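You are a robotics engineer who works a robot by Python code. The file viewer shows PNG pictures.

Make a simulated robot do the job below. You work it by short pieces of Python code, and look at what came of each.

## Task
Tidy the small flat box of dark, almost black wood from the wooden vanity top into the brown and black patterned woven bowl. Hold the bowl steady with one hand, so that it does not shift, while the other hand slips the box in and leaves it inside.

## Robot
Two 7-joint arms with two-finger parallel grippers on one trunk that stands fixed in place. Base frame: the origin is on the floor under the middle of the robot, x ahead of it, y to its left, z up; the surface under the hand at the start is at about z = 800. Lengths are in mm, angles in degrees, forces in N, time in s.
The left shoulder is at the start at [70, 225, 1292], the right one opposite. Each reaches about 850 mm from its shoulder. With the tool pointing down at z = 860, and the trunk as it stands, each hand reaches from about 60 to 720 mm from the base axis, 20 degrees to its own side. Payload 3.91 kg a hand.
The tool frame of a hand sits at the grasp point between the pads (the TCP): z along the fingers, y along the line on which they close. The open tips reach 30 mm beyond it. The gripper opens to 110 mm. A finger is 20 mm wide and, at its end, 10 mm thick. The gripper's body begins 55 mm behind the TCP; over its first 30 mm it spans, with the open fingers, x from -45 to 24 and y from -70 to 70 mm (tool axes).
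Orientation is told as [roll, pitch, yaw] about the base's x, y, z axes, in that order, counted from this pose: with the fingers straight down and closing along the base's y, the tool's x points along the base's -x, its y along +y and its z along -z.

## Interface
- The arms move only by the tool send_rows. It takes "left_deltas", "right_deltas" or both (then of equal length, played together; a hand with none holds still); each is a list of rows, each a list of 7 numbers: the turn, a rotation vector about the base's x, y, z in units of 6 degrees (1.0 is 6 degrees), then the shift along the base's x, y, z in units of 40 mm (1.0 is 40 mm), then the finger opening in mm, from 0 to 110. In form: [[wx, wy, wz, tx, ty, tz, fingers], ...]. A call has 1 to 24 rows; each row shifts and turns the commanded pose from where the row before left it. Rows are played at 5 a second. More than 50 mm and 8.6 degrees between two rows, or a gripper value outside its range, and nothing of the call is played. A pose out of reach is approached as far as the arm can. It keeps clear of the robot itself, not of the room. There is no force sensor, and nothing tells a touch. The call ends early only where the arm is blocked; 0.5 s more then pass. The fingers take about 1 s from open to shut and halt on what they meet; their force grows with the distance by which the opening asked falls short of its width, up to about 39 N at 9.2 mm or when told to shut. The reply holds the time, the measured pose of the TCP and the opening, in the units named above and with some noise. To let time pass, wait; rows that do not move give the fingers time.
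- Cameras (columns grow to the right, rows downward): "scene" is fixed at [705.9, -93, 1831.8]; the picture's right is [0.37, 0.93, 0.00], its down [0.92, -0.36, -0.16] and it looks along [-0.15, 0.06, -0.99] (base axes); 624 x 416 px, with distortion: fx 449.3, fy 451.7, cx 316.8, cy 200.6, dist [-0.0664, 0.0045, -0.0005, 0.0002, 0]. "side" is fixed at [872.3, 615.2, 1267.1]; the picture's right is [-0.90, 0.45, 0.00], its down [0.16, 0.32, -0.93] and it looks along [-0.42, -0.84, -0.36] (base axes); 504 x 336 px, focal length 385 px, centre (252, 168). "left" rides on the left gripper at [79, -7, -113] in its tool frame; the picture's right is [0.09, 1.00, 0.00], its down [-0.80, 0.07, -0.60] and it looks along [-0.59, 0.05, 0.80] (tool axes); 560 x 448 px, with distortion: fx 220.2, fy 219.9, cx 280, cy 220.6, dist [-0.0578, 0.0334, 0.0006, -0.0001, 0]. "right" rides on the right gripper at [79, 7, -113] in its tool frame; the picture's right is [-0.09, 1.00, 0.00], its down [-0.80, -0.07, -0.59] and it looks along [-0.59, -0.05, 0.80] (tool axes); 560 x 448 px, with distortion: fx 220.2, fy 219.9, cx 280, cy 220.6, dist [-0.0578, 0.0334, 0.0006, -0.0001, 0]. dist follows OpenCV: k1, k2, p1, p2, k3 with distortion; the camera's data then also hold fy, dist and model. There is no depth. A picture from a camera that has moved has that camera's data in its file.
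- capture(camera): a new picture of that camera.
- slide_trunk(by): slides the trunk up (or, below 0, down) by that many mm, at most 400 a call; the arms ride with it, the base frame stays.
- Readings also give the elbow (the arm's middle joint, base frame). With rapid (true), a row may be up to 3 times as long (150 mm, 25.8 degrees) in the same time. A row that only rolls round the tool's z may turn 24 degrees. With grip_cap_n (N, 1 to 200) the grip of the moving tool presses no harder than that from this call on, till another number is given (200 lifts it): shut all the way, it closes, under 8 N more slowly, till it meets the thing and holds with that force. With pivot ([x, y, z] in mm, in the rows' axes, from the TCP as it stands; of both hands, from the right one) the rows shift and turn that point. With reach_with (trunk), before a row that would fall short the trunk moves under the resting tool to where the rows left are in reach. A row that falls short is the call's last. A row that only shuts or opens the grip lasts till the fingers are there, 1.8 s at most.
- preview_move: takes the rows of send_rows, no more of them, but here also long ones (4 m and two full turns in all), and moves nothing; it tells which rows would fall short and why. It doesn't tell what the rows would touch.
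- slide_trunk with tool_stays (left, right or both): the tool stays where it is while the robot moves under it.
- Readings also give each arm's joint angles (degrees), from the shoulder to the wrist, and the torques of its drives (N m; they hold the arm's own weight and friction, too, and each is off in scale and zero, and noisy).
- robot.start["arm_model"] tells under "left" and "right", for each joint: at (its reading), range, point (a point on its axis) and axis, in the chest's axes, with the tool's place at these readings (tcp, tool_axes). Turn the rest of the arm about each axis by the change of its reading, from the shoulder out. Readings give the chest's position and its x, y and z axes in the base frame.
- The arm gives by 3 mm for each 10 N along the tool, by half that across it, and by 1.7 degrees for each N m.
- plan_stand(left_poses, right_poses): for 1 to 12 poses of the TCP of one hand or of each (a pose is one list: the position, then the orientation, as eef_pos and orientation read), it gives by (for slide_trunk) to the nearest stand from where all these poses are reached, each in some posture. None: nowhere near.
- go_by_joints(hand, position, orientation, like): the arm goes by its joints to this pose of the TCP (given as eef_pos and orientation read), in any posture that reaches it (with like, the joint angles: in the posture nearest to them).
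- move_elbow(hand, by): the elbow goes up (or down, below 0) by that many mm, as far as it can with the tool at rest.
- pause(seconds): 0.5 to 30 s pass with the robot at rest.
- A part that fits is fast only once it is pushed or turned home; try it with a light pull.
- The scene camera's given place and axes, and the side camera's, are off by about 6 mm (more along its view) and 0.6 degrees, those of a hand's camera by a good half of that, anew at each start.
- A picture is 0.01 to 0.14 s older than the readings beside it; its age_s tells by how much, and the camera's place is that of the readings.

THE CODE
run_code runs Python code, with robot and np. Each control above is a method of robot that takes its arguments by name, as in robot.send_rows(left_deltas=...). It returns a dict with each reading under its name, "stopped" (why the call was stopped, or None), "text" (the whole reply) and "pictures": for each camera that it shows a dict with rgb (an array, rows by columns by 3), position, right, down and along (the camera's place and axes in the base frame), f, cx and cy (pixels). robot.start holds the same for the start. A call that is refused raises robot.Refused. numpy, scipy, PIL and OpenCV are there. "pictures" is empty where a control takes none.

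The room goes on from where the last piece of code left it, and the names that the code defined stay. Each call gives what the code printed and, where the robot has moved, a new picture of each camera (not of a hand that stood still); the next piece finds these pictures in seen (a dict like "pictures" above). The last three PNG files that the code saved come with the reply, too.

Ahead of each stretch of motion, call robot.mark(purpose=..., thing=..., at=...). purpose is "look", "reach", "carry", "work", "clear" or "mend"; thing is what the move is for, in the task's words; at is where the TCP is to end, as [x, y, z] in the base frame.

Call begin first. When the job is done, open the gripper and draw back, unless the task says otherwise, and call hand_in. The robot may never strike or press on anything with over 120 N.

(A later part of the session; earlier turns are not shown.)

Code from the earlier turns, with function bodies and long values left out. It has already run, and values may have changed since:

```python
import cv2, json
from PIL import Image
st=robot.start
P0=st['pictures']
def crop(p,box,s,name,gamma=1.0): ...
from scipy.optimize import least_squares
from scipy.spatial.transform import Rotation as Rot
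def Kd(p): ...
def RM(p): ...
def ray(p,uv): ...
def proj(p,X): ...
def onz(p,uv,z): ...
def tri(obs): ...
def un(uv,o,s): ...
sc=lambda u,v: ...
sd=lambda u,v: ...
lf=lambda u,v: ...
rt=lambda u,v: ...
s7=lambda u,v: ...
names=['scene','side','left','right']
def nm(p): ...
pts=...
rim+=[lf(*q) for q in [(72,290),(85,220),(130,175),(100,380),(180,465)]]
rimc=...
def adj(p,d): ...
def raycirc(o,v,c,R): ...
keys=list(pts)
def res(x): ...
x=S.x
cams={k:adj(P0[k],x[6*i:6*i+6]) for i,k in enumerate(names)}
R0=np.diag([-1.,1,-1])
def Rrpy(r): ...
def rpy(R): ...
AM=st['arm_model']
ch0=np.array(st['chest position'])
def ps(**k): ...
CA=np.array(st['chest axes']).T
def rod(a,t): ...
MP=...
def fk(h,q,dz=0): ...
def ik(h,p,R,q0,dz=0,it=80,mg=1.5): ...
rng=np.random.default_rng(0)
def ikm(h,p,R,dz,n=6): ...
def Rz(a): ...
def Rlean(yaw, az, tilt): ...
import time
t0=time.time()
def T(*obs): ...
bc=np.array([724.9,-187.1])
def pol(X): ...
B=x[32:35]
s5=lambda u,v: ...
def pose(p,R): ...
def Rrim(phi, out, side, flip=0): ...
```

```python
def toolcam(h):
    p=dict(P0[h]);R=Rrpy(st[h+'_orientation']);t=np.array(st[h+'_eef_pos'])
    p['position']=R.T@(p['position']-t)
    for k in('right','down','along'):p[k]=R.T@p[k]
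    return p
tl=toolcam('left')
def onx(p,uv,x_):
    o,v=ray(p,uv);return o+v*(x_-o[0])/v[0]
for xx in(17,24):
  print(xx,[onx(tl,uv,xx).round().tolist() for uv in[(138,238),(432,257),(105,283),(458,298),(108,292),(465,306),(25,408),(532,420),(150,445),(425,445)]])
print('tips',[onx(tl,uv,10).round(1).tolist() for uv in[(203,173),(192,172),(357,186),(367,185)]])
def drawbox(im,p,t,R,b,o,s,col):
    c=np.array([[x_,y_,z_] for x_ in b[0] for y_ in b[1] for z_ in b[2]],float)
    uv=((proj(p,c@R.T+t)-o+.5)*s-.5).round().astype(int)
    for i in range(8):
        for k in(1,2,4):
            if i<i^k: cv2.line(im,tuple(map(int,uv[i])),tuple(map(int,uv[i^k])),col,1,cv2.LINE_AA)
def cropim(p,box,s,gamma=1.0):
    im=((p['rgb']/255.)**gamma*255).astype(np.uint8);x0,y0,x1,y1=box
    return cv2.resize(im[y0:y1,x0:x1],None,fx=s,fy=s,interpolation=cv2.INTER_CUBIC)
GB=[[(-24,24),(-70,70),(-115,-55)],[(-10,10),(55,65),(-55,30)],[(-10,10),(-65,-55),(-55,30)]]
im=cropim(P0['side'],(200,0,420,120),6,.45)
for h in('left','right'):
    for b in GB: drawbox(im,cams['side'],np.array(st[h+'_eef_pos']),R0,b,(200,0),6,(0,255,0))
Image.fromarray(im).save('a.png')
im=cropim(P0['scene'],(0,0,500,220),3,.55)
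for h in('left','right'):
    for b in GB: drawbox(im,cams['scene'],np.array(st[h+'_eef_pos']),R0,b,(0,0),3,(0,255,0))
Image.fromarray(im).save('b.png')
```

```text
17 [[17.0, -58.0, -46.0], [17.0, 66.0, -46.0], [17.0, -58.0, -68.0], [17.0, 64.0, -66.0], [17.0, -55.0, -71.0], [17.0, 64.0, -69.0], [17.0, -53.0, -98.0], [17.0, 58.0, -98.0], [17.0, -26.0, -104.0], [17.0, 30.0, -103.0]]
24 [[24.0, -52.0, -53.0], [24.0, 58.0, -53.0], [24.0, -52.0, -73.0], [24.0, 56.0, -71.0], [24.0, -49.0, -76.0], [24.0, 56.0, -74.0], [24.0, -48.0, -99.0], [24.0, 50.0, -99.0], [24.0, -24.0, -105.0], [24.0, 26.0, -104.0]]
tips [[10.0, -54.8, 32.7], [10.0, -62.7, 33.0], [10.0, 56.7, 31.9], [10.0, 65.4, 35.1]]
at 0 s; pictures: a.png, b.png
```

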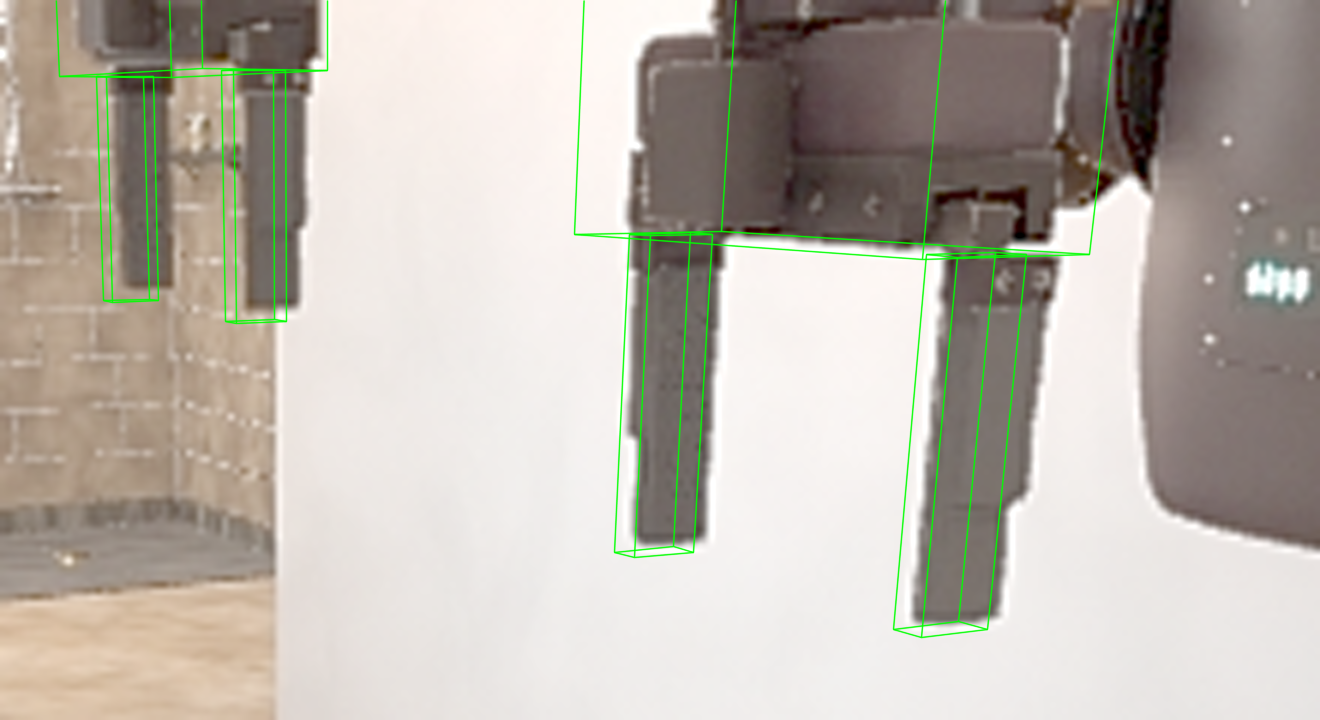

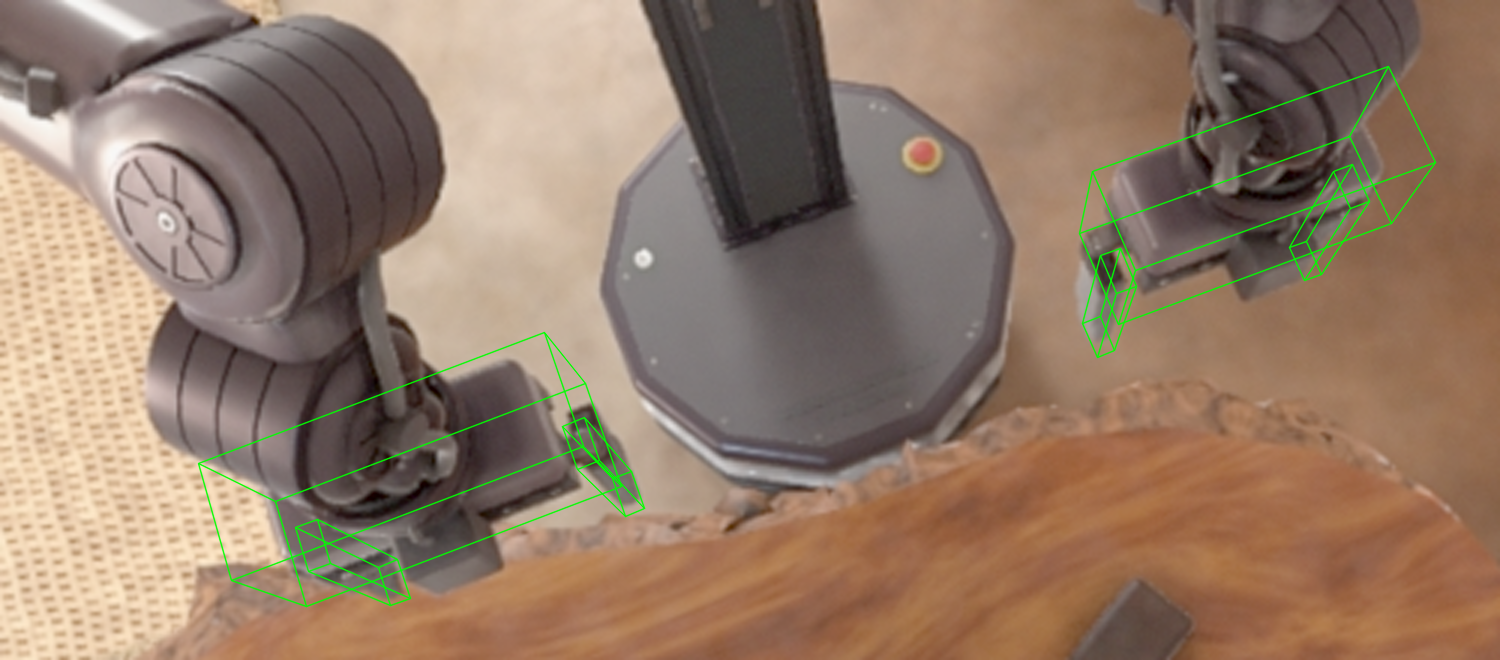

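```python
from scipy.spatial.transform import Slerp
def rows_to(cur,wps):
    out=[];p,R=cur
    for p2,R2,w in wps:
        p2=np.array(p2,float)
        out.append(list(np.degrees(Rot.from_matrix(R2@R.T).as_rotvec())/6)+list((p2-p)/40)+[w]);p,R=p2,R2
    return [[float(v) for v in r] for r in out]
def rimp(phi,r,z,c=None):
    c=bc if c is None else c
    return np.r_[c+r*np.array([np.cos(np.radians(phi)),np.sin(np.radians(phi))]),z]
def cur(h,r): return np.array(r[h+'_eef_pos'],float),Rrpy(r[h+'_orientation'])
for dz in(-150,-200,-250):
  for t in(12,16):
    Rb=Rlean(29,29,t);Rp=Rlean(5,5,t);RL=Rrim(118,18,-10)
    pb=np.array([620,81,836.]);pp=np.array([718,-197,846.]);pl=rimp(118,145,925)
    LS=[480,290,1030]
    Rw=[([590,64,930],Rb,110),(pb,Rb,110),([610,70,900],Rb,85),([690,-197,990],Rp,85),([690,-197,990],Rp,85),(pp,Rp,85),([690,-197,990],Rp,100),([560,-230,1040],Rp,100)]
    Lw=[(LS,Rrim(105,10,-5),60)]*3+[(pl-RL[:,2]*80,RL,50),(pl,RL,50),(pl,RL,10),(pl,RL,10),(pl-RL[:,2]*80,RL,50)]
    c=lambda h:(cur(h,st)[0]+[0,0,dz],cur(h,st)[1])
    r=robot.preview_move(left_deltas=rows_to(c('left'),Lw),right_deltas=rows_to(c('right'),Rw))
    print(dz,t,r['text'])
```

```text
-150 12 right hand would fall short: row 1, 2, 3, 4, 5, 6, 7, 8 (row 1: joint 2, 5 at its end (1 is at the shoulder); short by 307.0 mm and 28.0 degrees; another posture of the arm reaches the last pose; with reach_with the robot looks for a place from which the rows are in reach)
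-150 16 right hand would fall short: row 1, 2, 3, 4, 5, 6, 7, 8 (row 1: joint 2, 5 at its end (1 is at the shoulder); short by 286.0 mm and 27.0 degrees; another posture of the arm reaches the last pose; with reach_with the robot looks for a place from which the rows are in reach)
-200 12 right hand would fall short: row 1, 2, 3, 4, 5, 6, 7, 8 (row 1: joint 2, 5 at its end (1 is at the shoulder); short by 297.0 mm and 28.0 degrees; another posture of the arm reaches the last pose; with reach_with the robot looks for a place from which the rows are in reach)
-200 16 right hand would fall short: row 1, 2, 3, 4, 5, 6, 7, 8 (row 1: joint 2, 5 at its end (1 is at the shoulder); short by 285.0 mm and 29.0 degrees; another posture of the arm reaches the last pose; with reach_with the robot looks for a place from which the rows are in reach)
-250 12 right hand would fall short: row 1, 2, 3, 4, 5, 6, 7, 8 (row 1: joint 2, 5 at its end (1 is at the shoulder); short by 298.0 mm and 29.0 degrees; another posture of the arm reaches the last pose; with reach_with the robot looks for a place from which the rows are in reach)
-250 16 right hand would fall short: row 1, 2, 3, 4, 5, 6, 7, 8 (row 1: joint 2, 5 at its end (1 is at the shoulder); short by 287.0 mm and 29.0 degrees; another posture of the arm reaches the last pose; with reach_with the robot looks for a place from which the rows are in reach)
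at 0 s; pictures: scene, side
```

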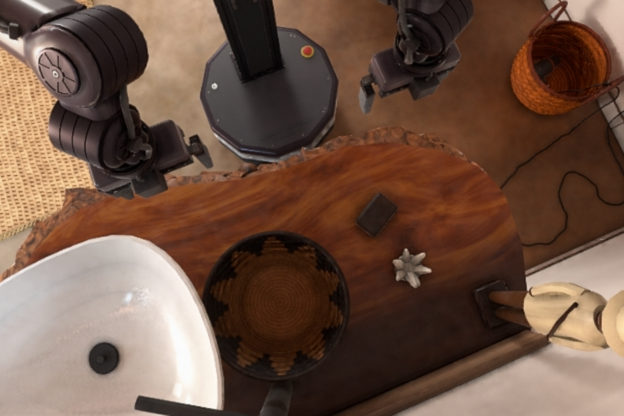

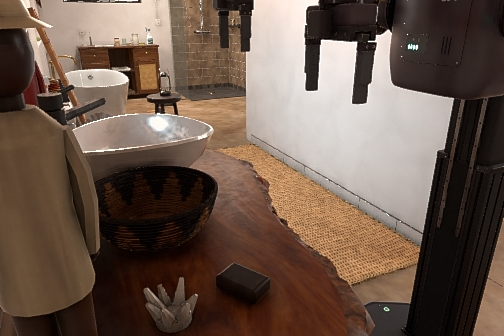

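```python
def allik(h,p,R,dz,n=30):
    out=[]
    for i in range(n):
        q0=rng.uniform(MP[h][3][:,0],MP[h][3][:,1]) if i%2 else np.array([70,0,0,40,0,-60,0])+rng.normal(0,40,7)
        q,e=ik(h,np.array(p,float),R,q0,dz,it=60,mg=3)
        if e<.5: out.append(q)
    return sorted(out,key=lambda q:q[2])
for dz in(-150,-200):
  for t in(14,):
    Rb=Rlean(29,29,t);Rp=Rlean(5,5,t)
    for n,p,R in[('hover',[585,61,985],Rb),('box',[620,81,836],Rb),('over',[685,-197,985],Rp),('in',[718,-197,846],Rp)]:
        s=allik('right',p,R,dz,24);print(dz,t,n,len(s))
        for q in s[::max(1,len(s)//4)]: print('   ',q.round(),fk('right',q,dz)[2][3].round())
```

```text
-150 14 hover 5
    [ 129.   -8. -134.   73.  -41.   38.  152.] [ 312. -171. 1316.]
    [ 123.   -5. -124.   70.  -54.   32.  142.] [ 330. -186. 1294.]
    [ 119.   -3. -118.   68.  -62.   28.  136.] [ 340. -193. 1277.]
    [106.  -1. -96.  60. -81.   9. 124.] [ 363. -203. 1221.]
    [105.  -1. -95.  60. -81.   9. 123.] [ 363. -203. 1219.]
-150 14 box 14
    [  99.  -13. -127.   49.  -52.   23.  133.] [ 360. -143. 1177.]
    [ 82. -10. -83.  35. -74. -15. 103.] [ 362. -152. 1104.]
    [ 61. -14. -27.  38. -71. -72.  71.] [ 334. -143. 1016.]
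    [ 42. -20. -20.  59.  -8. -91.   7.] [ 274. -117.  946.]
    [ 55. -16. -20.  43. -64. -80.  61.] [ 320. -137.  995.]
-150 14 over 15
    [ 119.   15. -136.   59.  -59.   34.  133.] [ 337. -289. 1272.]
    [ 105.   19. -103.   48.  -81.   10.  114.] [ 354. -305. 1214.]
    [  55.   -2.   -3.   69.    6. -110.   -7.] [ 330. -216.  985.]
    [  55.   -3.    0.   69.   -3. -110.   -0.] [ 330. -211.  985.]
    [  56.   -6.   10.   67.  -28. -111.   18.] [ 333. -199.  992.]
-150 14 in 17
    [  93.    9. -117.   32.  -64.   18.  115.] [ 372. -258. 1146.]
    [ 68.   9. -20.  28. -67. -65.  66.] [ 357. -266. 1050.]
    [ 51.  -3.  -2.  52.  11. -89. -13.] [ 318. -209.  968.]
    [ 53.   1.   1.  48. -32. -87.  26.] [ 326. -232.  979.]
    [ 79. -14.  54.  19.  73. -36. -86.] [ 366. -170. 1099.]
-200 14 hover 3
    [ 114.   -3. -100.   58.  -81.   19.  123.] [ 348. -193. 1209.]
    [ 114.   -3. -100.   58.  -81.   19.  123.] [ 348. -193. 1209.]
    [ 114.   -2. -100.   58.  -81.   19.  123.] [ 348. -193. 1209.]
-200 14 box 7
    [  94.  -10. -100.   42.  -73.    5.  115.] [ 365. -156. 1109.]
    [ 62. -19. -13.  39. -76. -86.  71.] [ 332. -125.  976.]
    [ 62. -19. -13.  40. -76. -86.  70.] [ 332. -125.  975.]
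    [ 61. -19. -12.  41. -75. -87.  69.] [ 329. -124.  971.]
    [ 60. -20. -11.  42. -74. -88.  67.] [ 327. -122.  968.]
    [ 59. -20. -10.  43. -72. -90.  65.] [ 324. -120.  964.]
    [ 59. -20. -10.  43. -72. -90.  65.] [ 324. -120.  964.]
-200 14 over 3
    [ 113.   15. -113.   45.  -81.   22.  115.] [ 347. -287. 1201.]
    [ 113.   15. -113.   45.  -81.   22.  115.] [ 347. -287. 1201.]
    [ 125.  -16.  144.   57.   59.   42. -137.] [ 321. -157. 1247.]
-200 14 in 20
    [ 91.   9. -91.  23. -77.  -1.  99.] [ 373. -253. 1098.]
    [ 54.  -2.  -2.  56.   6. -95.  -7.] [ 327. -213.  930.]
    [ 54.  -2.   1.  56.  -9. -95.   5.] [ 327. -216.  930.]
    [ 57.  -0.   5.  50. -39. -94.  30.] [ 336. -227.  946.]
at 0 s; pictures: none, as the robot has not moved
```

```python
Rb=Rlean(29,29,14);Rp=Rlean(5,5,14)
ph=np.array([585,61,985.])
qh,e=ik('right',ph,Rb,[125,-6,-128,71,-48,34,146],-150);print(qh,e)
q0=MP['right'][2]
for s in np.linspace(0,1,11):
    P,R,ps_,_=fk('right',q0+(qh-q0)*s);print(round(s,1),P.round(),R[:,2].round(2).tolist(),'elbow',ps_[3].round(),'wrist',ps_[4].round())
RL=Rrim(118,18,-12);pl=rimp(118,145,925)
print(rpy(RL),pl)
for LS in([470,310,1040],[500,330,1040]):
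    Lw=[(LS,Rrim(110,12,-8),60),(pl-RL[:,2]*80,RL,50),(pl,RL,50),(pl,RL,10),(pl-RL[:,2]*80,RL,50)]
    c=(cur('left',st)[0]+[0,0,-150],cur('left',st)[1])
    print(robot.preview_move(left_deltas=rows_to(c,Lw))['text'])
for q in allik('left',pl,RL,-150,20)[::3]: print(q.round(),fk('left',q,-150)[2][3].round())
```

```text
[ 125.4   -5.7 -128.5   71.6  -49.    35.1  145.8] 0.13842608193561906
0.0 [ 497. -240. 1235.] [0.0, 0.0, -1.0] elbow [ 236. -381. 1492.] wrist [ 461. -205. 1481.]
0.1 [ 493. -374. 1265.] [0.16, 0.12, -0.98] elbow [ 160. -446. 1478.] wrist [ 431. -361. 1509.]
0.2 [ 469. -464. 1241.] [0.3, 0.29, -0.91] elbow [ 102. -494. 1424.] wrist [ 383. -489. 1477.]
0.3 [ 465. -486. 1177.] [0.38, 0.48, -0.79] elbow [  82. -521. 1348.] wrist [ 361. -561. 1394.]
0.4 [ 493. -434. 1112.] [0.38, 0.66, -0.64] elbow [ 105. -525. 1273.] wrist [ 387. -563. 1301.]
0.5 [ 537. -323. 1078.] [0.29, 0.81, -0.51] elbow [ 164. -504. 1221.] wrist [ 449. -498. 1239.]
0.6 [ 566. -184. 1080.] [0.11, 0.88, -0.46] elbow [ 241. -462. 1210.] wrist [ 515. -384. 1227.]
0.7 [ 564.  -54. 1097.] [-0.07, 0.85, -0.53] elbow [ 311. -403. 1242.] wrist [ 552. -250. 1257.]
0.8 [ 547.   37. 1105.] [-0.16, 0.69, -0.71] elbow [ 354. -333. 1306.] wrist [ 549. -124. 1302.]
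0.9 [ 547.   74. 1107.] [-0.06, 0.43, -0.9] elbow [ 358. -257. 1383.] wrist [ 521.  -26. 1339.]
1.0 [ 585.   61. 1135.] [0.21, 0.12, -0.97] elbow [ 323. -180. 1453.] wrist [ 490.   36. 1370.]
[-18.4 -11.4  31.8] [656.8 -59.1 925. ]
left hand would fall short: row 2 (row 2: joint 5, 7 at its end (1 is at the shoulder); short by 206.0 mm and 7.0 degrees; another posture of the arm reaches the last pose; with reach_with the robot looks for a place from which the rows are in reach)
left hand would fall short: row 2 (row 2: joint 5, 7 at its end (1 is at the shoulder); short by 150.0 mm and 5.0 degrees; another posture of the arm reaches the last pose; with reach_with the robot looks for a place from which the rows are in reach)
[ 114.   -8. -135.   60.  -39.   28. -158.] [ 348.  166. 1250.]
[ 86.  -3. -72.  42. -78. -21. 159.] [ 372.  187. 1129.]
[ 67. -12. -21.  42. -78. -73. 133.] [ 350.  154. 1046.]
[ 47. -20. -17.  65.   3. -94.  53.] [293. 116. 967.]
[ 48. -20. -16.  65.  -5. -94.  59.] [293. 117. 967.]
at 0 s; pictures: scene, side
```

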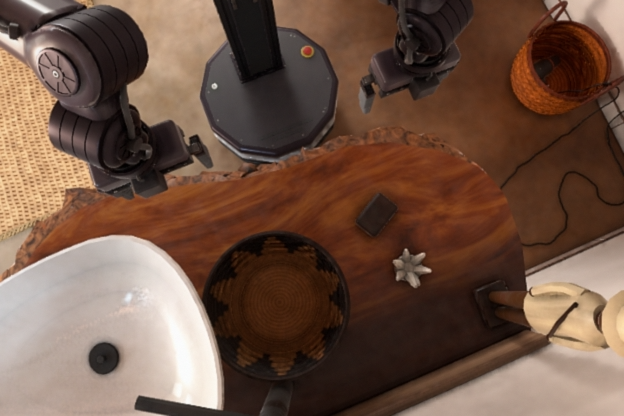

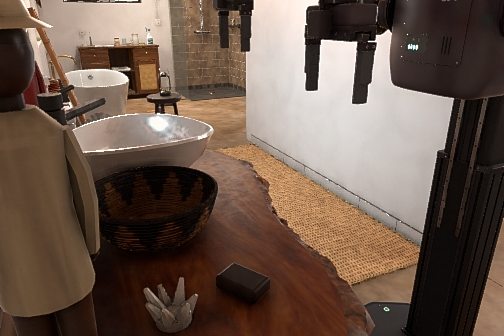

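```python
def Rrim2(phi,out,side): return Rrim(phi,out,side)@Rz(180)
def line(c,p2,R2,w0,w1,n,ease=True):
    p,R=c;p2=np.array(p2,float);rv=Rot.from_matrix(R2@R.T).as_rotvec()
    if ease:
        v=np.minimum(1,np.minimum(np.arange(n)+1,n-np.arange(n))/3.);s=np.cumsum(v)/v.sum()
    else: s=(np.arange(n)+1)/n
    return [(p+(p2-p)*a,Rot.from_rotvec(rv*a).as_matrix()@R,w0+(w1-w0)*a) for a in s]
RL=Rrim2(118,18,-12)
LS=np.array([490,300,1035.]);RLS=Rrim2(118,12,-10)
print(rpy(RL),rpy(RLS),np.degrees(Rot.from_matrix(RLS@R0.T).as_rotvec()))
for dz in(-150,-120):
    Lw=[(LS,RLS,50),(pl-RL[:,2]*80,RL,50),(pl,RL,50),(pl,RL,10),(pl-RL[:,2]*80,RL,50),([520,150,1050],RL,50)]
    c=(cur('left',st)[0]+[0,0,dz],cur('left',st)[1])
    print(robot.preview_move(left_deltas=rows_to(c,Lw))['text'])
rows=rows_to(cur('left',st),line(cur('left',st),LS+[0,0,150],RLS,110,50,22))
print(np.abs(np.array(rows)).max(0),np.linalg.norm(np.array(rows)[:,:3],axis=1).max()*6)
print(robot.preview_move(left_deltas=rows)['text'])
```

```text
[  18.4   11.4 -148.2] [  12.2    9.8 -149.9] [  17.1  -12.5 -149.7]
every row is in reach
every row is in reach
[  0.1   0.1   1.2   0.    0.2   0.  109. ] 7.556049827085898
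every row is in reach
at 0 s; pictures: scene, side
```

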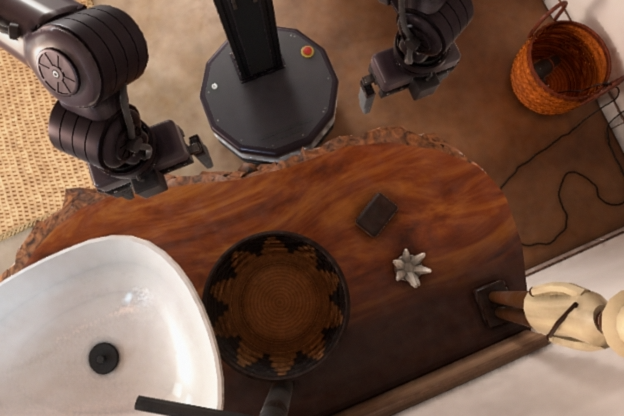

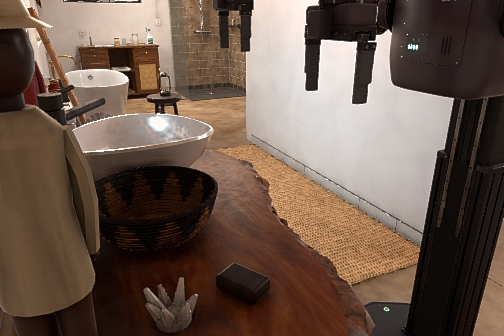

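```python
def show(r):
    print({k:r[k] for k in r if k in('stopped','time_s','left_eef_pos','left_orientation','left_width','right_eef_pos','right_orientation','right_width','left_joint angles','right_joint angles','chest position','left_elbow','right_elbow')})
rows=rows_to(cur('left',st),line(cur('left',st),LS+[0,0,150],RLS,50,50,22))
robot.mark(purpose='reach',thing='brown and black patterned woven bowl',at=[float(v) for v in LS+[0,0,150]])
r=robot.send_rows(left_deltas=rows);show(r)
```

```text
{'stopped': None, 'time_s': 5.5, 'left_eef_pos': [487.4, 301.5, 1185.5], 'left_orientation': [12.1, 9.5, -149.5], 'left_width': 50.3, 'left_joint angles': [149.4, 58.8, -135.4, 110.2, -73.4, 22.3, -13.8], 'left_elbow': [167.1, 473.3, 1428.8], 'right_eef_pos': [498.1, -237.5, 1232.5], 'right_orientation': [0.0, 0.1, 0.0], 'right_width': 109.9, 'right_joint angles': [-36.3, 146.2, 49.0, 92.9, -83.4, 41.7, 135.4], 'right_elbow': [231.1, -377.4, 1489.7], 'chest position': [5.4, 0.8, 1291.4]}
at 6 s; pictures: scene, left, side
```

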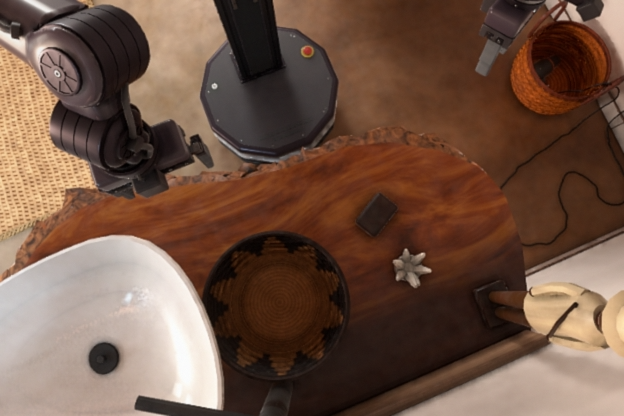

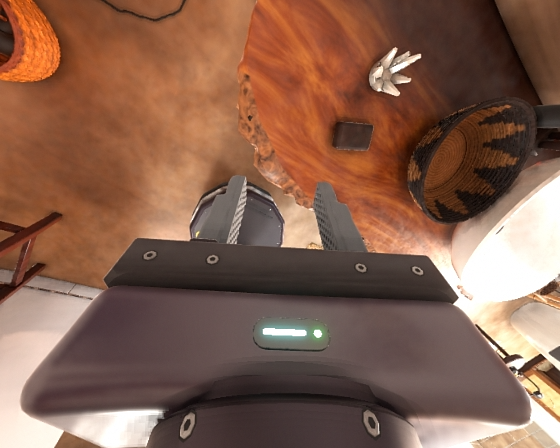

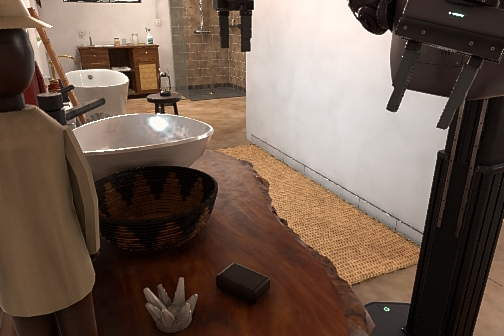

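```python
P1=dict(seen)
ph=np.array([585,61,1140.])
qh,e=ik('right',ph,Rb,[125,-6,-128,71,-48,34,146],0);print(qh,e)
robot.mark(purpose='reach',thing='small flat box of dark wood',at=[float(v) for v in ph])
try:
    r=robot.go_by_joints(hand='right',position=[float(v) for v in ph],orientation=[float(v) for v in rpy(Rb)],like=[float(v) for v in qh]);show(r)
except robot.Refused as e: print('refused',e)
```

```text
[ 125.9   -5.7 -128.4   71.4  -49.3   35.7  145.7] 0.20399079686245075
{'stopped': None, 'time_s': 12.3, 'left_eef_pos': [487.7, 302.2, 1186.4], 'left_orientation': [12.2, 9.5, -149.5], 'left_width': 50.3, 'left_joint angles': [149.2, 58.9, -134.9, 110.4, -73.7, 22.2, -13.7], 'left_elbow': [167.5, 474.8, 1428.5], 'right_eef_pos': [584.2, 61.7, 1139.8], 'right_orientation': [0.0, -14.1, 29.0], 'right_width': 109.9, 'right_joint angles': [124.5, -4.0, -125.0, 71.5, -53.4, 33.3, 142.9], 'right_elbow': [322.5, -187.1, 1449.4], 'chest position': [4.0, 1.5, 1291.1]}
at 12 s; pictures: scene, right, side
```

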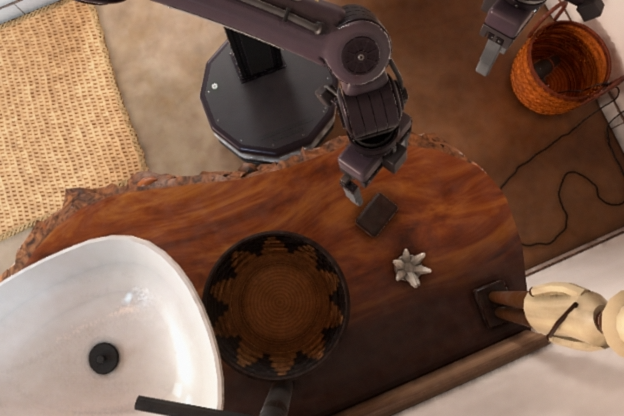

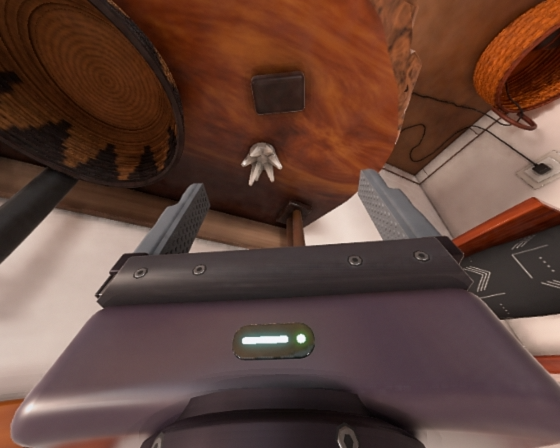

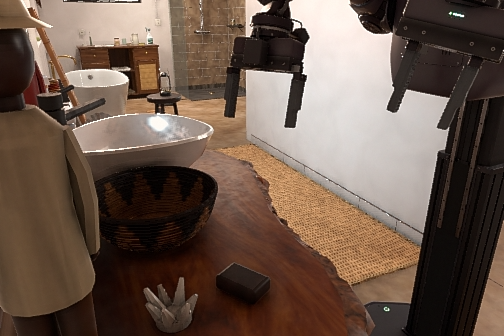

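```python
P2=dict(seen)
dz=-150
pb=np.array([620,81,836.]);pp=np.array([718,-197,846.])
Rw=[(pb,Rb,110),([612,70,900],Rb,85),([620,-30,985],Rlean(20,20,14),85),([690,-197,990],Rp,85),([690,-197,990],Rp,85),([690,-197,990],Rp,85),(pp,Rp,85),([690,-197,990],Rp,100),([560,-210,1040],Rp,100),([560,-210,1040],Rp,100)]
Lw=[(LS,RLS,50)]*3+[([560,120,1030],RL,50),(pl-RL[:,2]*80,RL,50),(pl,RL,50),(pl,RL,10),(pl,RL,10),(pl,RL,10),(pl-RL[:,2]*80,RL,50)]
c=lambda h:(cur(h,r)[0]+[0,0,dz],cur(h,r)[1])
txt=robot.preview_move(left_deltas=rows_to(c('left'),Lw),right_deltas=rows_to(c('right'),Rw))['text'];print(txt)
if 'every row is in reach' in txt:
    robot.mark(purpose='reach',thing='small flat box of dark wood',at=[585,61,990])
    r=robot.slide_trunk(by=-150);show(r)
```

```text
every row is in reach
{'stopped': None, 'time_s': 14.7, 'left_eef_pos': [487.5, 300.5, 1036.1], 'left_orientation': [12.2, 9.5, -149.5], 'left_width': 50.3, 'left_joint angles': [148.9, 58.9, -135.1, 110.4, -73.4, 22.0, -13.6], 'left_elbow': [171.2, 475.2, 1278.1], 'right_eef_pos': [583.6, 60.6, 992.1], 'right_orientation': [0.0, -14.2, 29.0], 'right_width': 109.9, 'right_joint angles': [124.3, -3.9, -125.0, 71.5, -53.4, 33.0, 142.7], 'right_elbow': [325.9, -186.4, 1302.3], 'chest position': [3.8, 1.7, 1144.1]}
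at 15 s; pictures: scene, right, left, side
```

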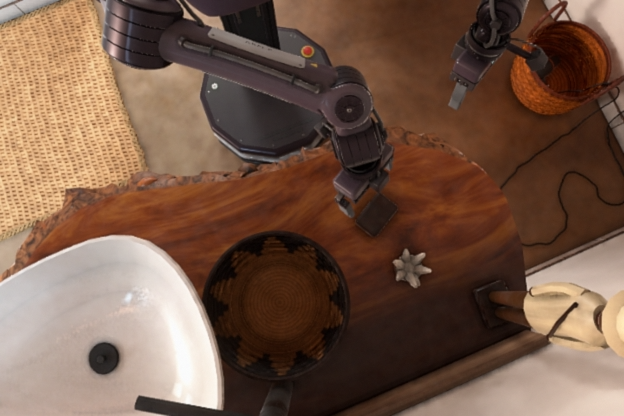

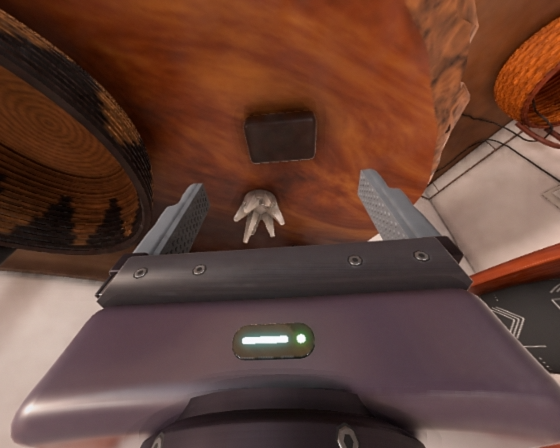

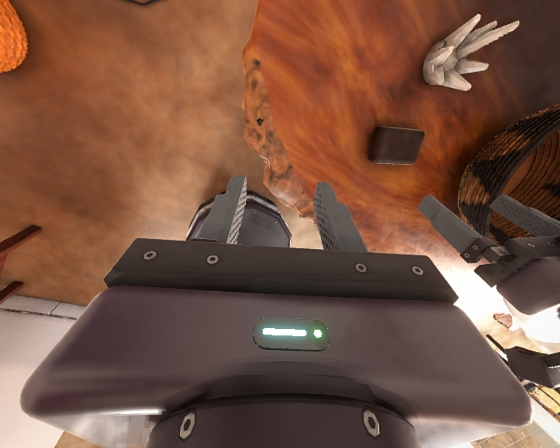

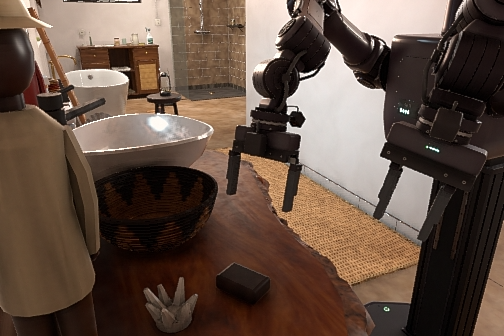

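```python
P3=dict(seen)
def boxpts(c,yaw,L,W,z0,z1):
    R=Rz(yaw);return np.array([R@[a*W/2,b*L/2,0]+[c[0],c[1],z] for z in(z1,z0) for a,b in[(-1,1),(1,1),(1,-1),(-1,-1)]])
bp=boxpts([624.8,84.3],29.5,83,52,807,833)
def tile(p,pts,half,s,g=.55):
    uv=proj(p,pts);c=uv.mean(0).round().astype(int);o=c-half
    im=cropim(p,(o[0],o[1],o[0]+2*half,o[1]+2*half),s,g)
    for q in (uv-o+.5)*s-.5: cv2.circle(im,tuple(map(int,q.round())),3,(0,255,0),-1)
    print('origin',o,'scale',s);return im
Image.fromarray(np.vstack([np.hstack([tile(P3['right'],bp,50,6),tile(P3['left'],bp,50,6)]),np.hstack([tile(P2['right'],bp,50,6),tile(P1['left'],bp,50,6)])])).save('a.png')
```

```text
origin [231  87] scale 6
origin [346  99] scale 6
origin [228  42] scale 6
origin [303  88] scale 6
at 15 s; pictures: a.png
```

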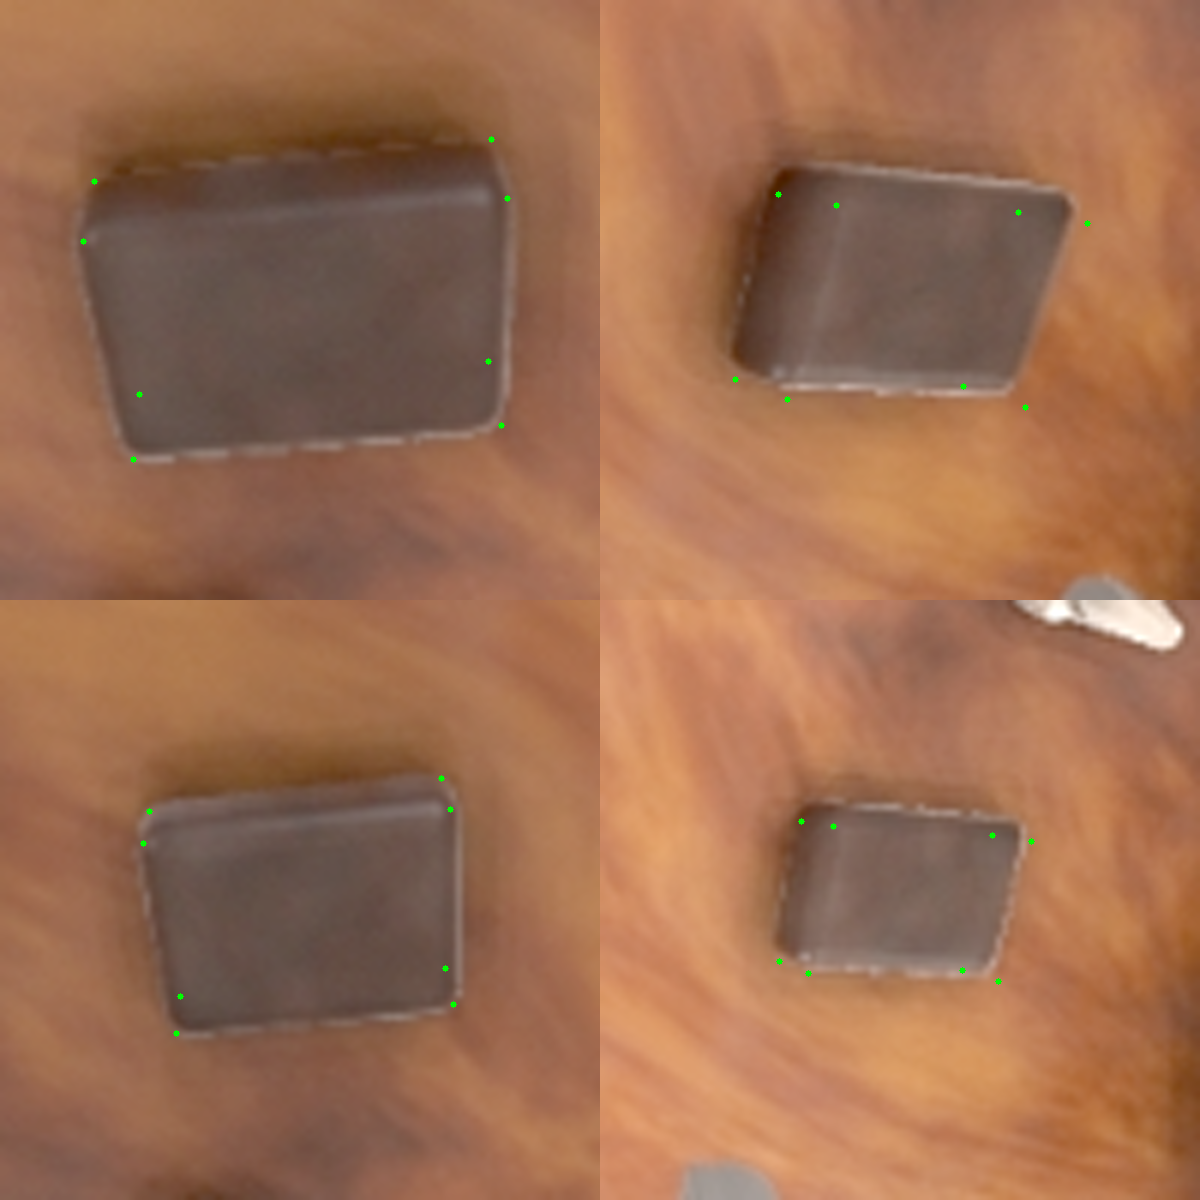

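```python
views=[('scene',P0['scene']),('left',P0['left']),('right',P0['right']),('left',P1['left']),('right',P2['right']),('right',P3['right']),('left',P3['left']),('side',P0['side'])]
gx,gy=np.meshgrid(np.arange(400,860,1.5),np.arange(-330,330,1.5),indexing='ij')
def ortho(p,z):
    X=np.c_[gx.ravel(),gy.ravel(),np.full(gx.size,z)]
    uv=proj(p,X).astype(np.float32).reshape(*gx.shape,2)
    return cv2.remap(p['rgb'],uv[...,0],uv[...,1],cv2.INTER_CUBIC)
O=[ortho(cams['scene'] if i==0 else p,805) for i,(k,p) in enumerate(views)]
Image.fromarray(np.vstack([np.hstack(O[0:3]),np.hstack(O[3:6]),np.hstack([O[6],O[7],O[7]*0])])).save('a.png')
```

```text
at 15 s; pictures: a.png
```

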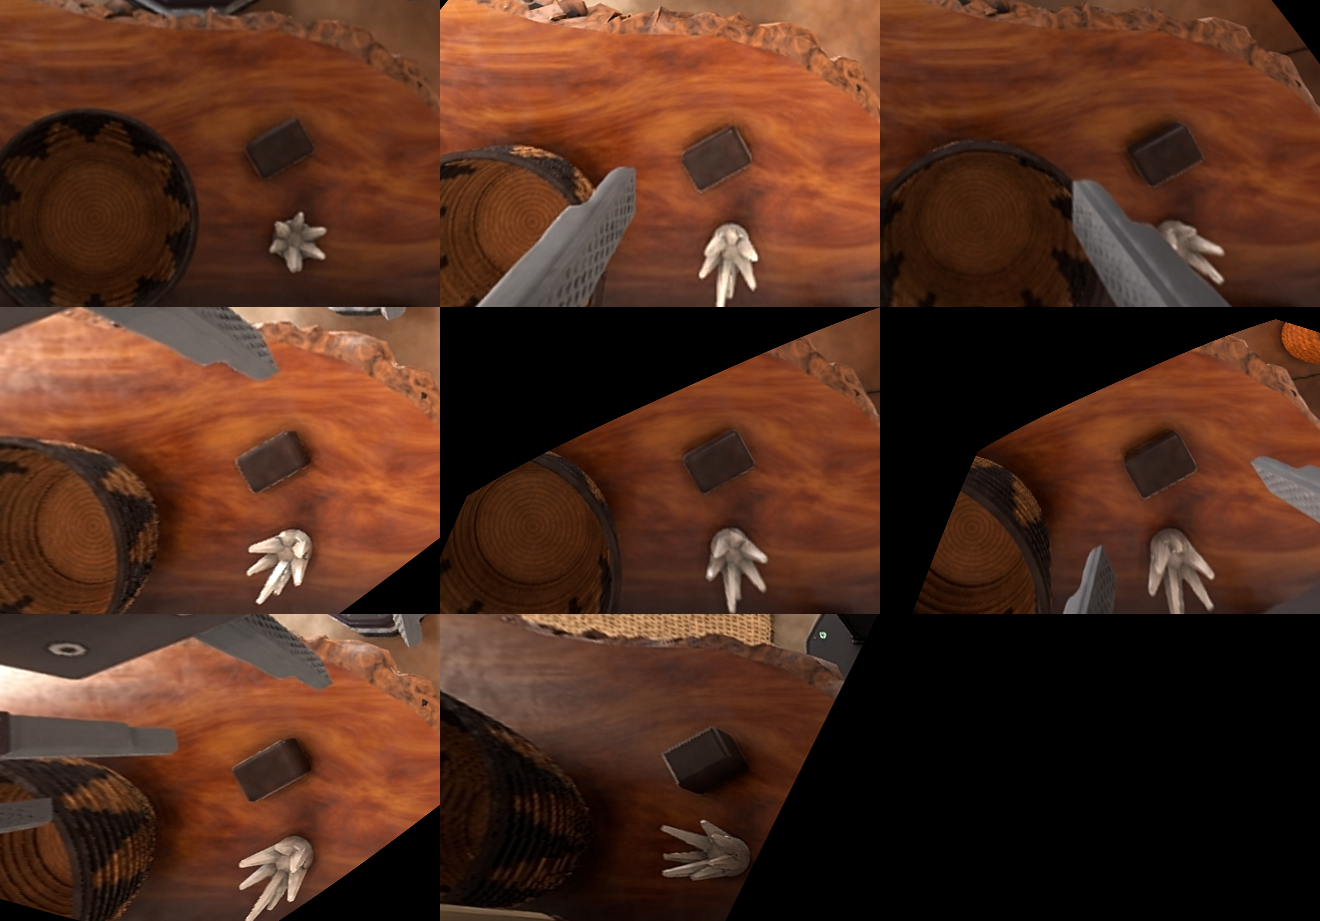

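```python
def hp(im):
    g=np.log(im[...,0].astype(np.float32)*.5+im[...,1]*.5+5).astype(np.float32)
    return cv2.GaussianBlur(g,(0,0),1.2)-cv2.GaussianBlur(g,(0,0),7)
def woodmask(im,p):
    f=cv2.GaussianBlur(im,(0,0),1).astype(float)
    return (f[...,0]>f[...,2]*1.35)&(f[...,0]>35)
H=[hp(o) for o in O];M=[woodmask(o,None) for o in O]
geo=(np.hypot(gx-625,gy-84)>72)&(np.hypot(gx-780,gy-95)>85)&(np.hypot(gx-725,gy+187)>175)&(gx>470+np.maximum(0,gy-130)*.55)
ref=1;tracks=[];hw=15;sr=10
for i in range(40,290,14):
  for j in range(30,420,14):
    sl=np.s_[i-hw:i+hw+1,j-hw:j+hw+1]
    if not geo[sl].all() or not M[ref][sl].all(): continue
    obs=[(ref,proj(views[ref][1],[gx[i,j],gy[i,j],805])[0])]
    for v in range(len(views)):
        if v==ref: continue
        big=np.s_[i-hw-sr:i+hw+sr+1,j-hw-sr:j+hw+sr+1]
        if H[v][big].shape!=(2*(hw+sr)+1,)*2 or M[v][big].mean()<.995: continue
        c=cv2.matchTemplate(H[v][big],H[ref][sl],cv2.TM_CCOEFF_NORMED);a,b=np.unravel_index(c.argmax(),c.shape)
        if c.max()<.8 or min(a,b)==0 or max(a,b)==2*sr: continue
        g=np.array([c[a+1,b]-c[a-1,b],c[a,b+1]-c[a,b-1]])/2
        hxy=(c[a+1,b+1]+c[a-1,b-1]-c[a+1,b-1]-c[a-1,b+1])/4
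        Hs=np.array([[c[a+1,b]+c[a-1,b]-2*c[a,b],hxy],[hxy,c[a,b+1]+c[a,b-1]-2*c[a,b]]])
        d=-np.linalg.solve(Hs,g)
        if np.abs(d).max()>1.5: continue
        X=[gx[i,j]+1.5*(a-sr+d[0]),gy[i,j]+1.5*(b-sr+d[1]),805]
        obs.append((v,proj(cams['scene'] if v==0 else views[v][1],X)[0]))
    if len(obs)>2: tracks.append(obs)
print(len(tracks),np.bincount([v for t in tracks for v,_ in t]))
def adjc(p,d):  # offset in the camera's own axes
    Rm=RM(p);return adj(p,np.r_[Rm.T@d[:3],Rm.T@d[3:]])
nv=len(views)
def mk(y): return [adj(adjc(p,y[6*names.index(k):6*names.index(k)+6]),y[25+6*i:31+6*i]) for i,(k,p) in enumerate(views)]
TR=[[(v,np.array([(uv[0]),(uv[1])])) for v,uv in t] for t in tracks]
byv={v:[(ti,uv) for ti,t in enumerate(TR) for vv,uv in t if vv==v] for v in range(nv)}
nrm={v:cv2.undistortPoints(np.array([[uv] for _,uv in byv[v]]),*Kd(views[v][1]))[:,0] for v in byv if byv[v]}
i0={'scene':0,'left':1,'right':2,'side':7}
def res2(y):
    C=mk(y);z=y[24];r=[]
    for i,k in enumerate(names):
        s=1 if i<2 else .55
        r+=list(y[6*i:6*i+3]/(4*s))+list(y[6*i+3:6*i+6]/(.4*s))
    for i in range(nv): r+=list(y[25+6*i:28+6*i]/.8)+list(y[28+6*i:31+6*i]/.1)
    acc=np.zeros((len(TR),2));cnt=np.zeros(len(TR));XX={}
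    for v in nrm:
        d=np.c_[nrm[v],np.ones(len(nrm[v]))]@RM(C[v]);o=C[v]['position']
        X=(o+d*((z-o[2])/d[:,2])[:,None])[:,:2];idx=[t for t,_ in byv[v]];XX[v]=(idx,X);acc[idx]+=X;cnt[idx]+=1
    for v,(idx,X) in XX.items(): r+=list(((X-acc[idx]/cnt[idx,None])/1.5).ravel())
    w=y[25+6*nv:]
    for j,k in enumerate(keys):
        for p,uv in pts[k]: r+=list((proj(C[i0[nm(p)]],w[5+3*j:8+3*j])[0]-uv)/.8)
    for p,uv in rim: r.append((raycirc(*ray(C[i0[nm(p)]],uv),w[:3],w[3])-w[4])/1.5)
    for p,uv in rimc: r.append((raycirc(*ray(C[i0[nm(p)]],uv),w[:3],w[3]))/2)
    r.append((w[4]-5)/1.5)
    return np.array(r)
y0=np.r_[np.zeros(24),805,np.zeros(6*nv),x[24:]]
S2=least_squares(res2,y0,loss='soft_l1',max_nfev=15);y=S2.x
np.set_printoptions(precision=2)
print(y[:24].reshape(4,6),'table',y[24]);print(y[25:25+6*nv].reshape(-1,6));w=y[25+6*nv:];print('rim',w[:5]);print(w[5:].reshape(-1,3));print(np.sqrt(np.mean(S2.fun**2)))
mount={k:y[6*i:6*i+6].copy() for i,k in enumerate(names)}
def cal(S_,k): return adjc(S_[k],mount[k])
```

```text
113 [111 113 112  85  60  33  53  41]
[[ 1.3  -0.31  1.31  0.24  0.11  0.26]
 [ 1.58 -0.75 -2.86 -0.03 -0.13  0.03]
 [ 0.31  2.85 -4.4   0.15  0.04  0.11]
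 [ 1.67  0.75  0.38 -0.31 -0.26  0.06]] table 803.9076261879268
[[ 0.01  0.09  0.07  0.01  0.01 -0.01]
 [-0.32 -0.11 -0.19  0.    0.05  0.01]
 [ 0.3   0.56 -1.43 -0.01  0.01 -0.06]
 [-0.12 -0.01  0.07 -0.02  0.03  0.  ]
 [ 0.07 -0.2   0.28 -0.   -0.03 -0.01]
 [-0.2  -0.21  0.46  0.01 -0.03  0.02]
 [-0.13 -0.31 -0.07 -0.    0.01 -0.04]
 [ 0.01  0.21  0.1  -0.   -0.01  0.01]]
rim [ 727.19 -188.26  911.99  143.04    4.84]
[[ 586.21  108.48  828.49]
 [ 629.48  132.9   834.28]
 [ 670.56   62.13  831.71]
 [ 624.23   36.2   826.95]
 [ 727.55 -188.74  811.78]
 [ 699.66 -593.02  821.22]]
0.386124819183292
at 15 s; pictures: none, as the robot has not moved
```

```python
cr=cal(P3,'right')
Q=np.array([onz(cr,un(uv,(231,87),6),829) for uv in[(78,225),(516,190),(502,428),(125,463)]]);print(Q,Q.mean(0))
e=(Q[1]-Q[0]+Q[2]-Q[3])/2;print('len',np.linalg.norm(e),'yaw',np.degrees(np.arctan2(e[1],e[0]))-90)
bc=np.array([727.2,-188.3])
Rb=Rlean(29.5,29.5,14);pb=np.array([622.5,82.3,841.])
c=cur('right',r)
rows=rows_to(c,line(c,pb,Rb,110,110,9))
print(robot.preview_move(right_deltas=rows)['text'])
assert np.linalg.norm(Q.mean(0)[:2]-[627,85])<4
robot.mark(purpose='reach',thing='small flat box of dark wood',at=[float(v) for v in pb])
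r=robot.send_rows(right_deltas=rows);show(r)
```

```text
[[624.    35.13 829.  ]
 [583.25 111.67 829.  ]
 [632.41 137.44 829.  ]
 [675.08  61.81 829.  ]] [628.68  86.51 829.  ]
len 86.76683991993153 yaw 28.728324023424335
every row is in reach
{'stopped': None, 'time_s': 16.9, 'left_eef_pos': [487.3, 301.2, 1036.2], 'left_orientation': [12.2, 9.5, -149.5], 'left_width': 50.3, 'left_joint angles': [148.9, 59.0, -135.1, 110.6, -73.3, 21.9, -13.5], 'left_elbow': [171.2, 475.2, 1278.1], 'right_eef_pos': [625.3, 81.9, 837.8], 'right_orientation': [0.0, -13.8, 29.6], 'right_width': 109.9, 'right_joint angles': [98.3, -12.8, -124.7, 46.9, -54.7, 21.9, 129.5], 'right_elbow': [355.7, -141.9, 1172.4], 'chest position': [4.1, 2.4, 1144.3]}
at 17 s; pictures: scene, right, side
```

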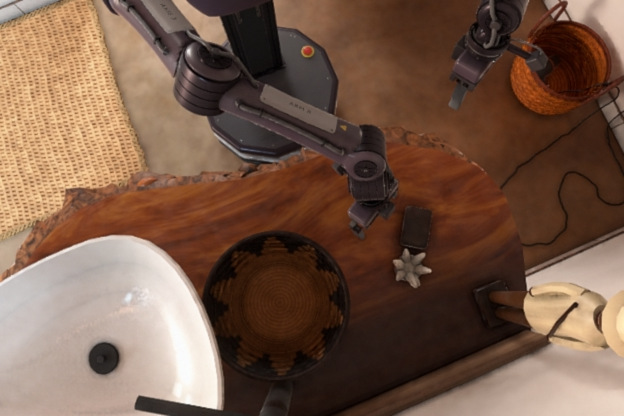

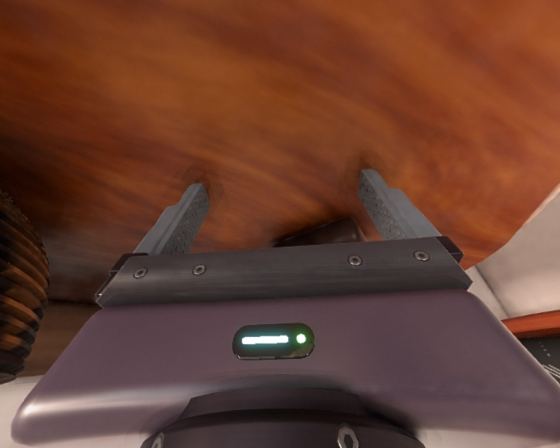

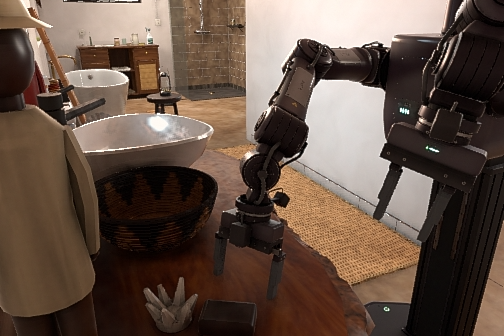

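```python
P4=dict(seen);print(r['text'])
a=cropim(P0['scene'],(340,170,460,300),5,.55);b=cropim(P4['scene'],(340,170,460,300),5,.55)
Image.fromarray(np.hstack([a,b])).save('a.png')
a=cropim(P0['side'],(130,230,300,336),6,.55);b=cropim(P4['side'],(130,230,300,336),6,.55)
Image.fromarray(np.vstack([a,b])).save('b.png')
c1=robot.capture(camera='left')['pictures']['left'];P4['left']=c1
Image.fromarray(cropim(c1,(310,0,560,250),4,.7)).save('c.png')
```

```text
time_s: 16.9
left_eef_pos: [487.3, 301.2, 1036.2]
left_orientation: [12.2, 9.5, -149.5]
left_width: 50.3
left_joint angles: [148.9, 59.0, -135.1, 110.6, -73.3, 21.9, -13.5]
left_joint torques: [11.84, -10.21, 6.65, -2.6, 0.24, -0.03, -0.13]
left_elbow: [171.2, 475.2, 1278.1]
right_eef_pos: [625.3, 81.9, 837.8]
right_orientation: [0.0, -13.8, 29.6]
right_width: 109.9
right_joint angles: [98.3, -12.8, -124.7, 46.9, -54.7, 21.9, 129.5]
right_joint torques: [24.47, 0.95, 5.73, -2.42, 0.46, -0.52, -0.28]
right_elbow: [355.7, -141.9, 1172.4]
right joints allow a turn about the tool's z of: [120.0, -320.0]
trunk travel left (down, up): [-637.0, 303.0]
chest position: [4.1, 2.4, 1144.3]
chest axes: [[1.0, 0.0, -0.0045], [0.0, 1.0, -0.002], [0.0045, 0.002, 1.0]]
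at 17 s; pictures: a.png, b.png, c.png
```

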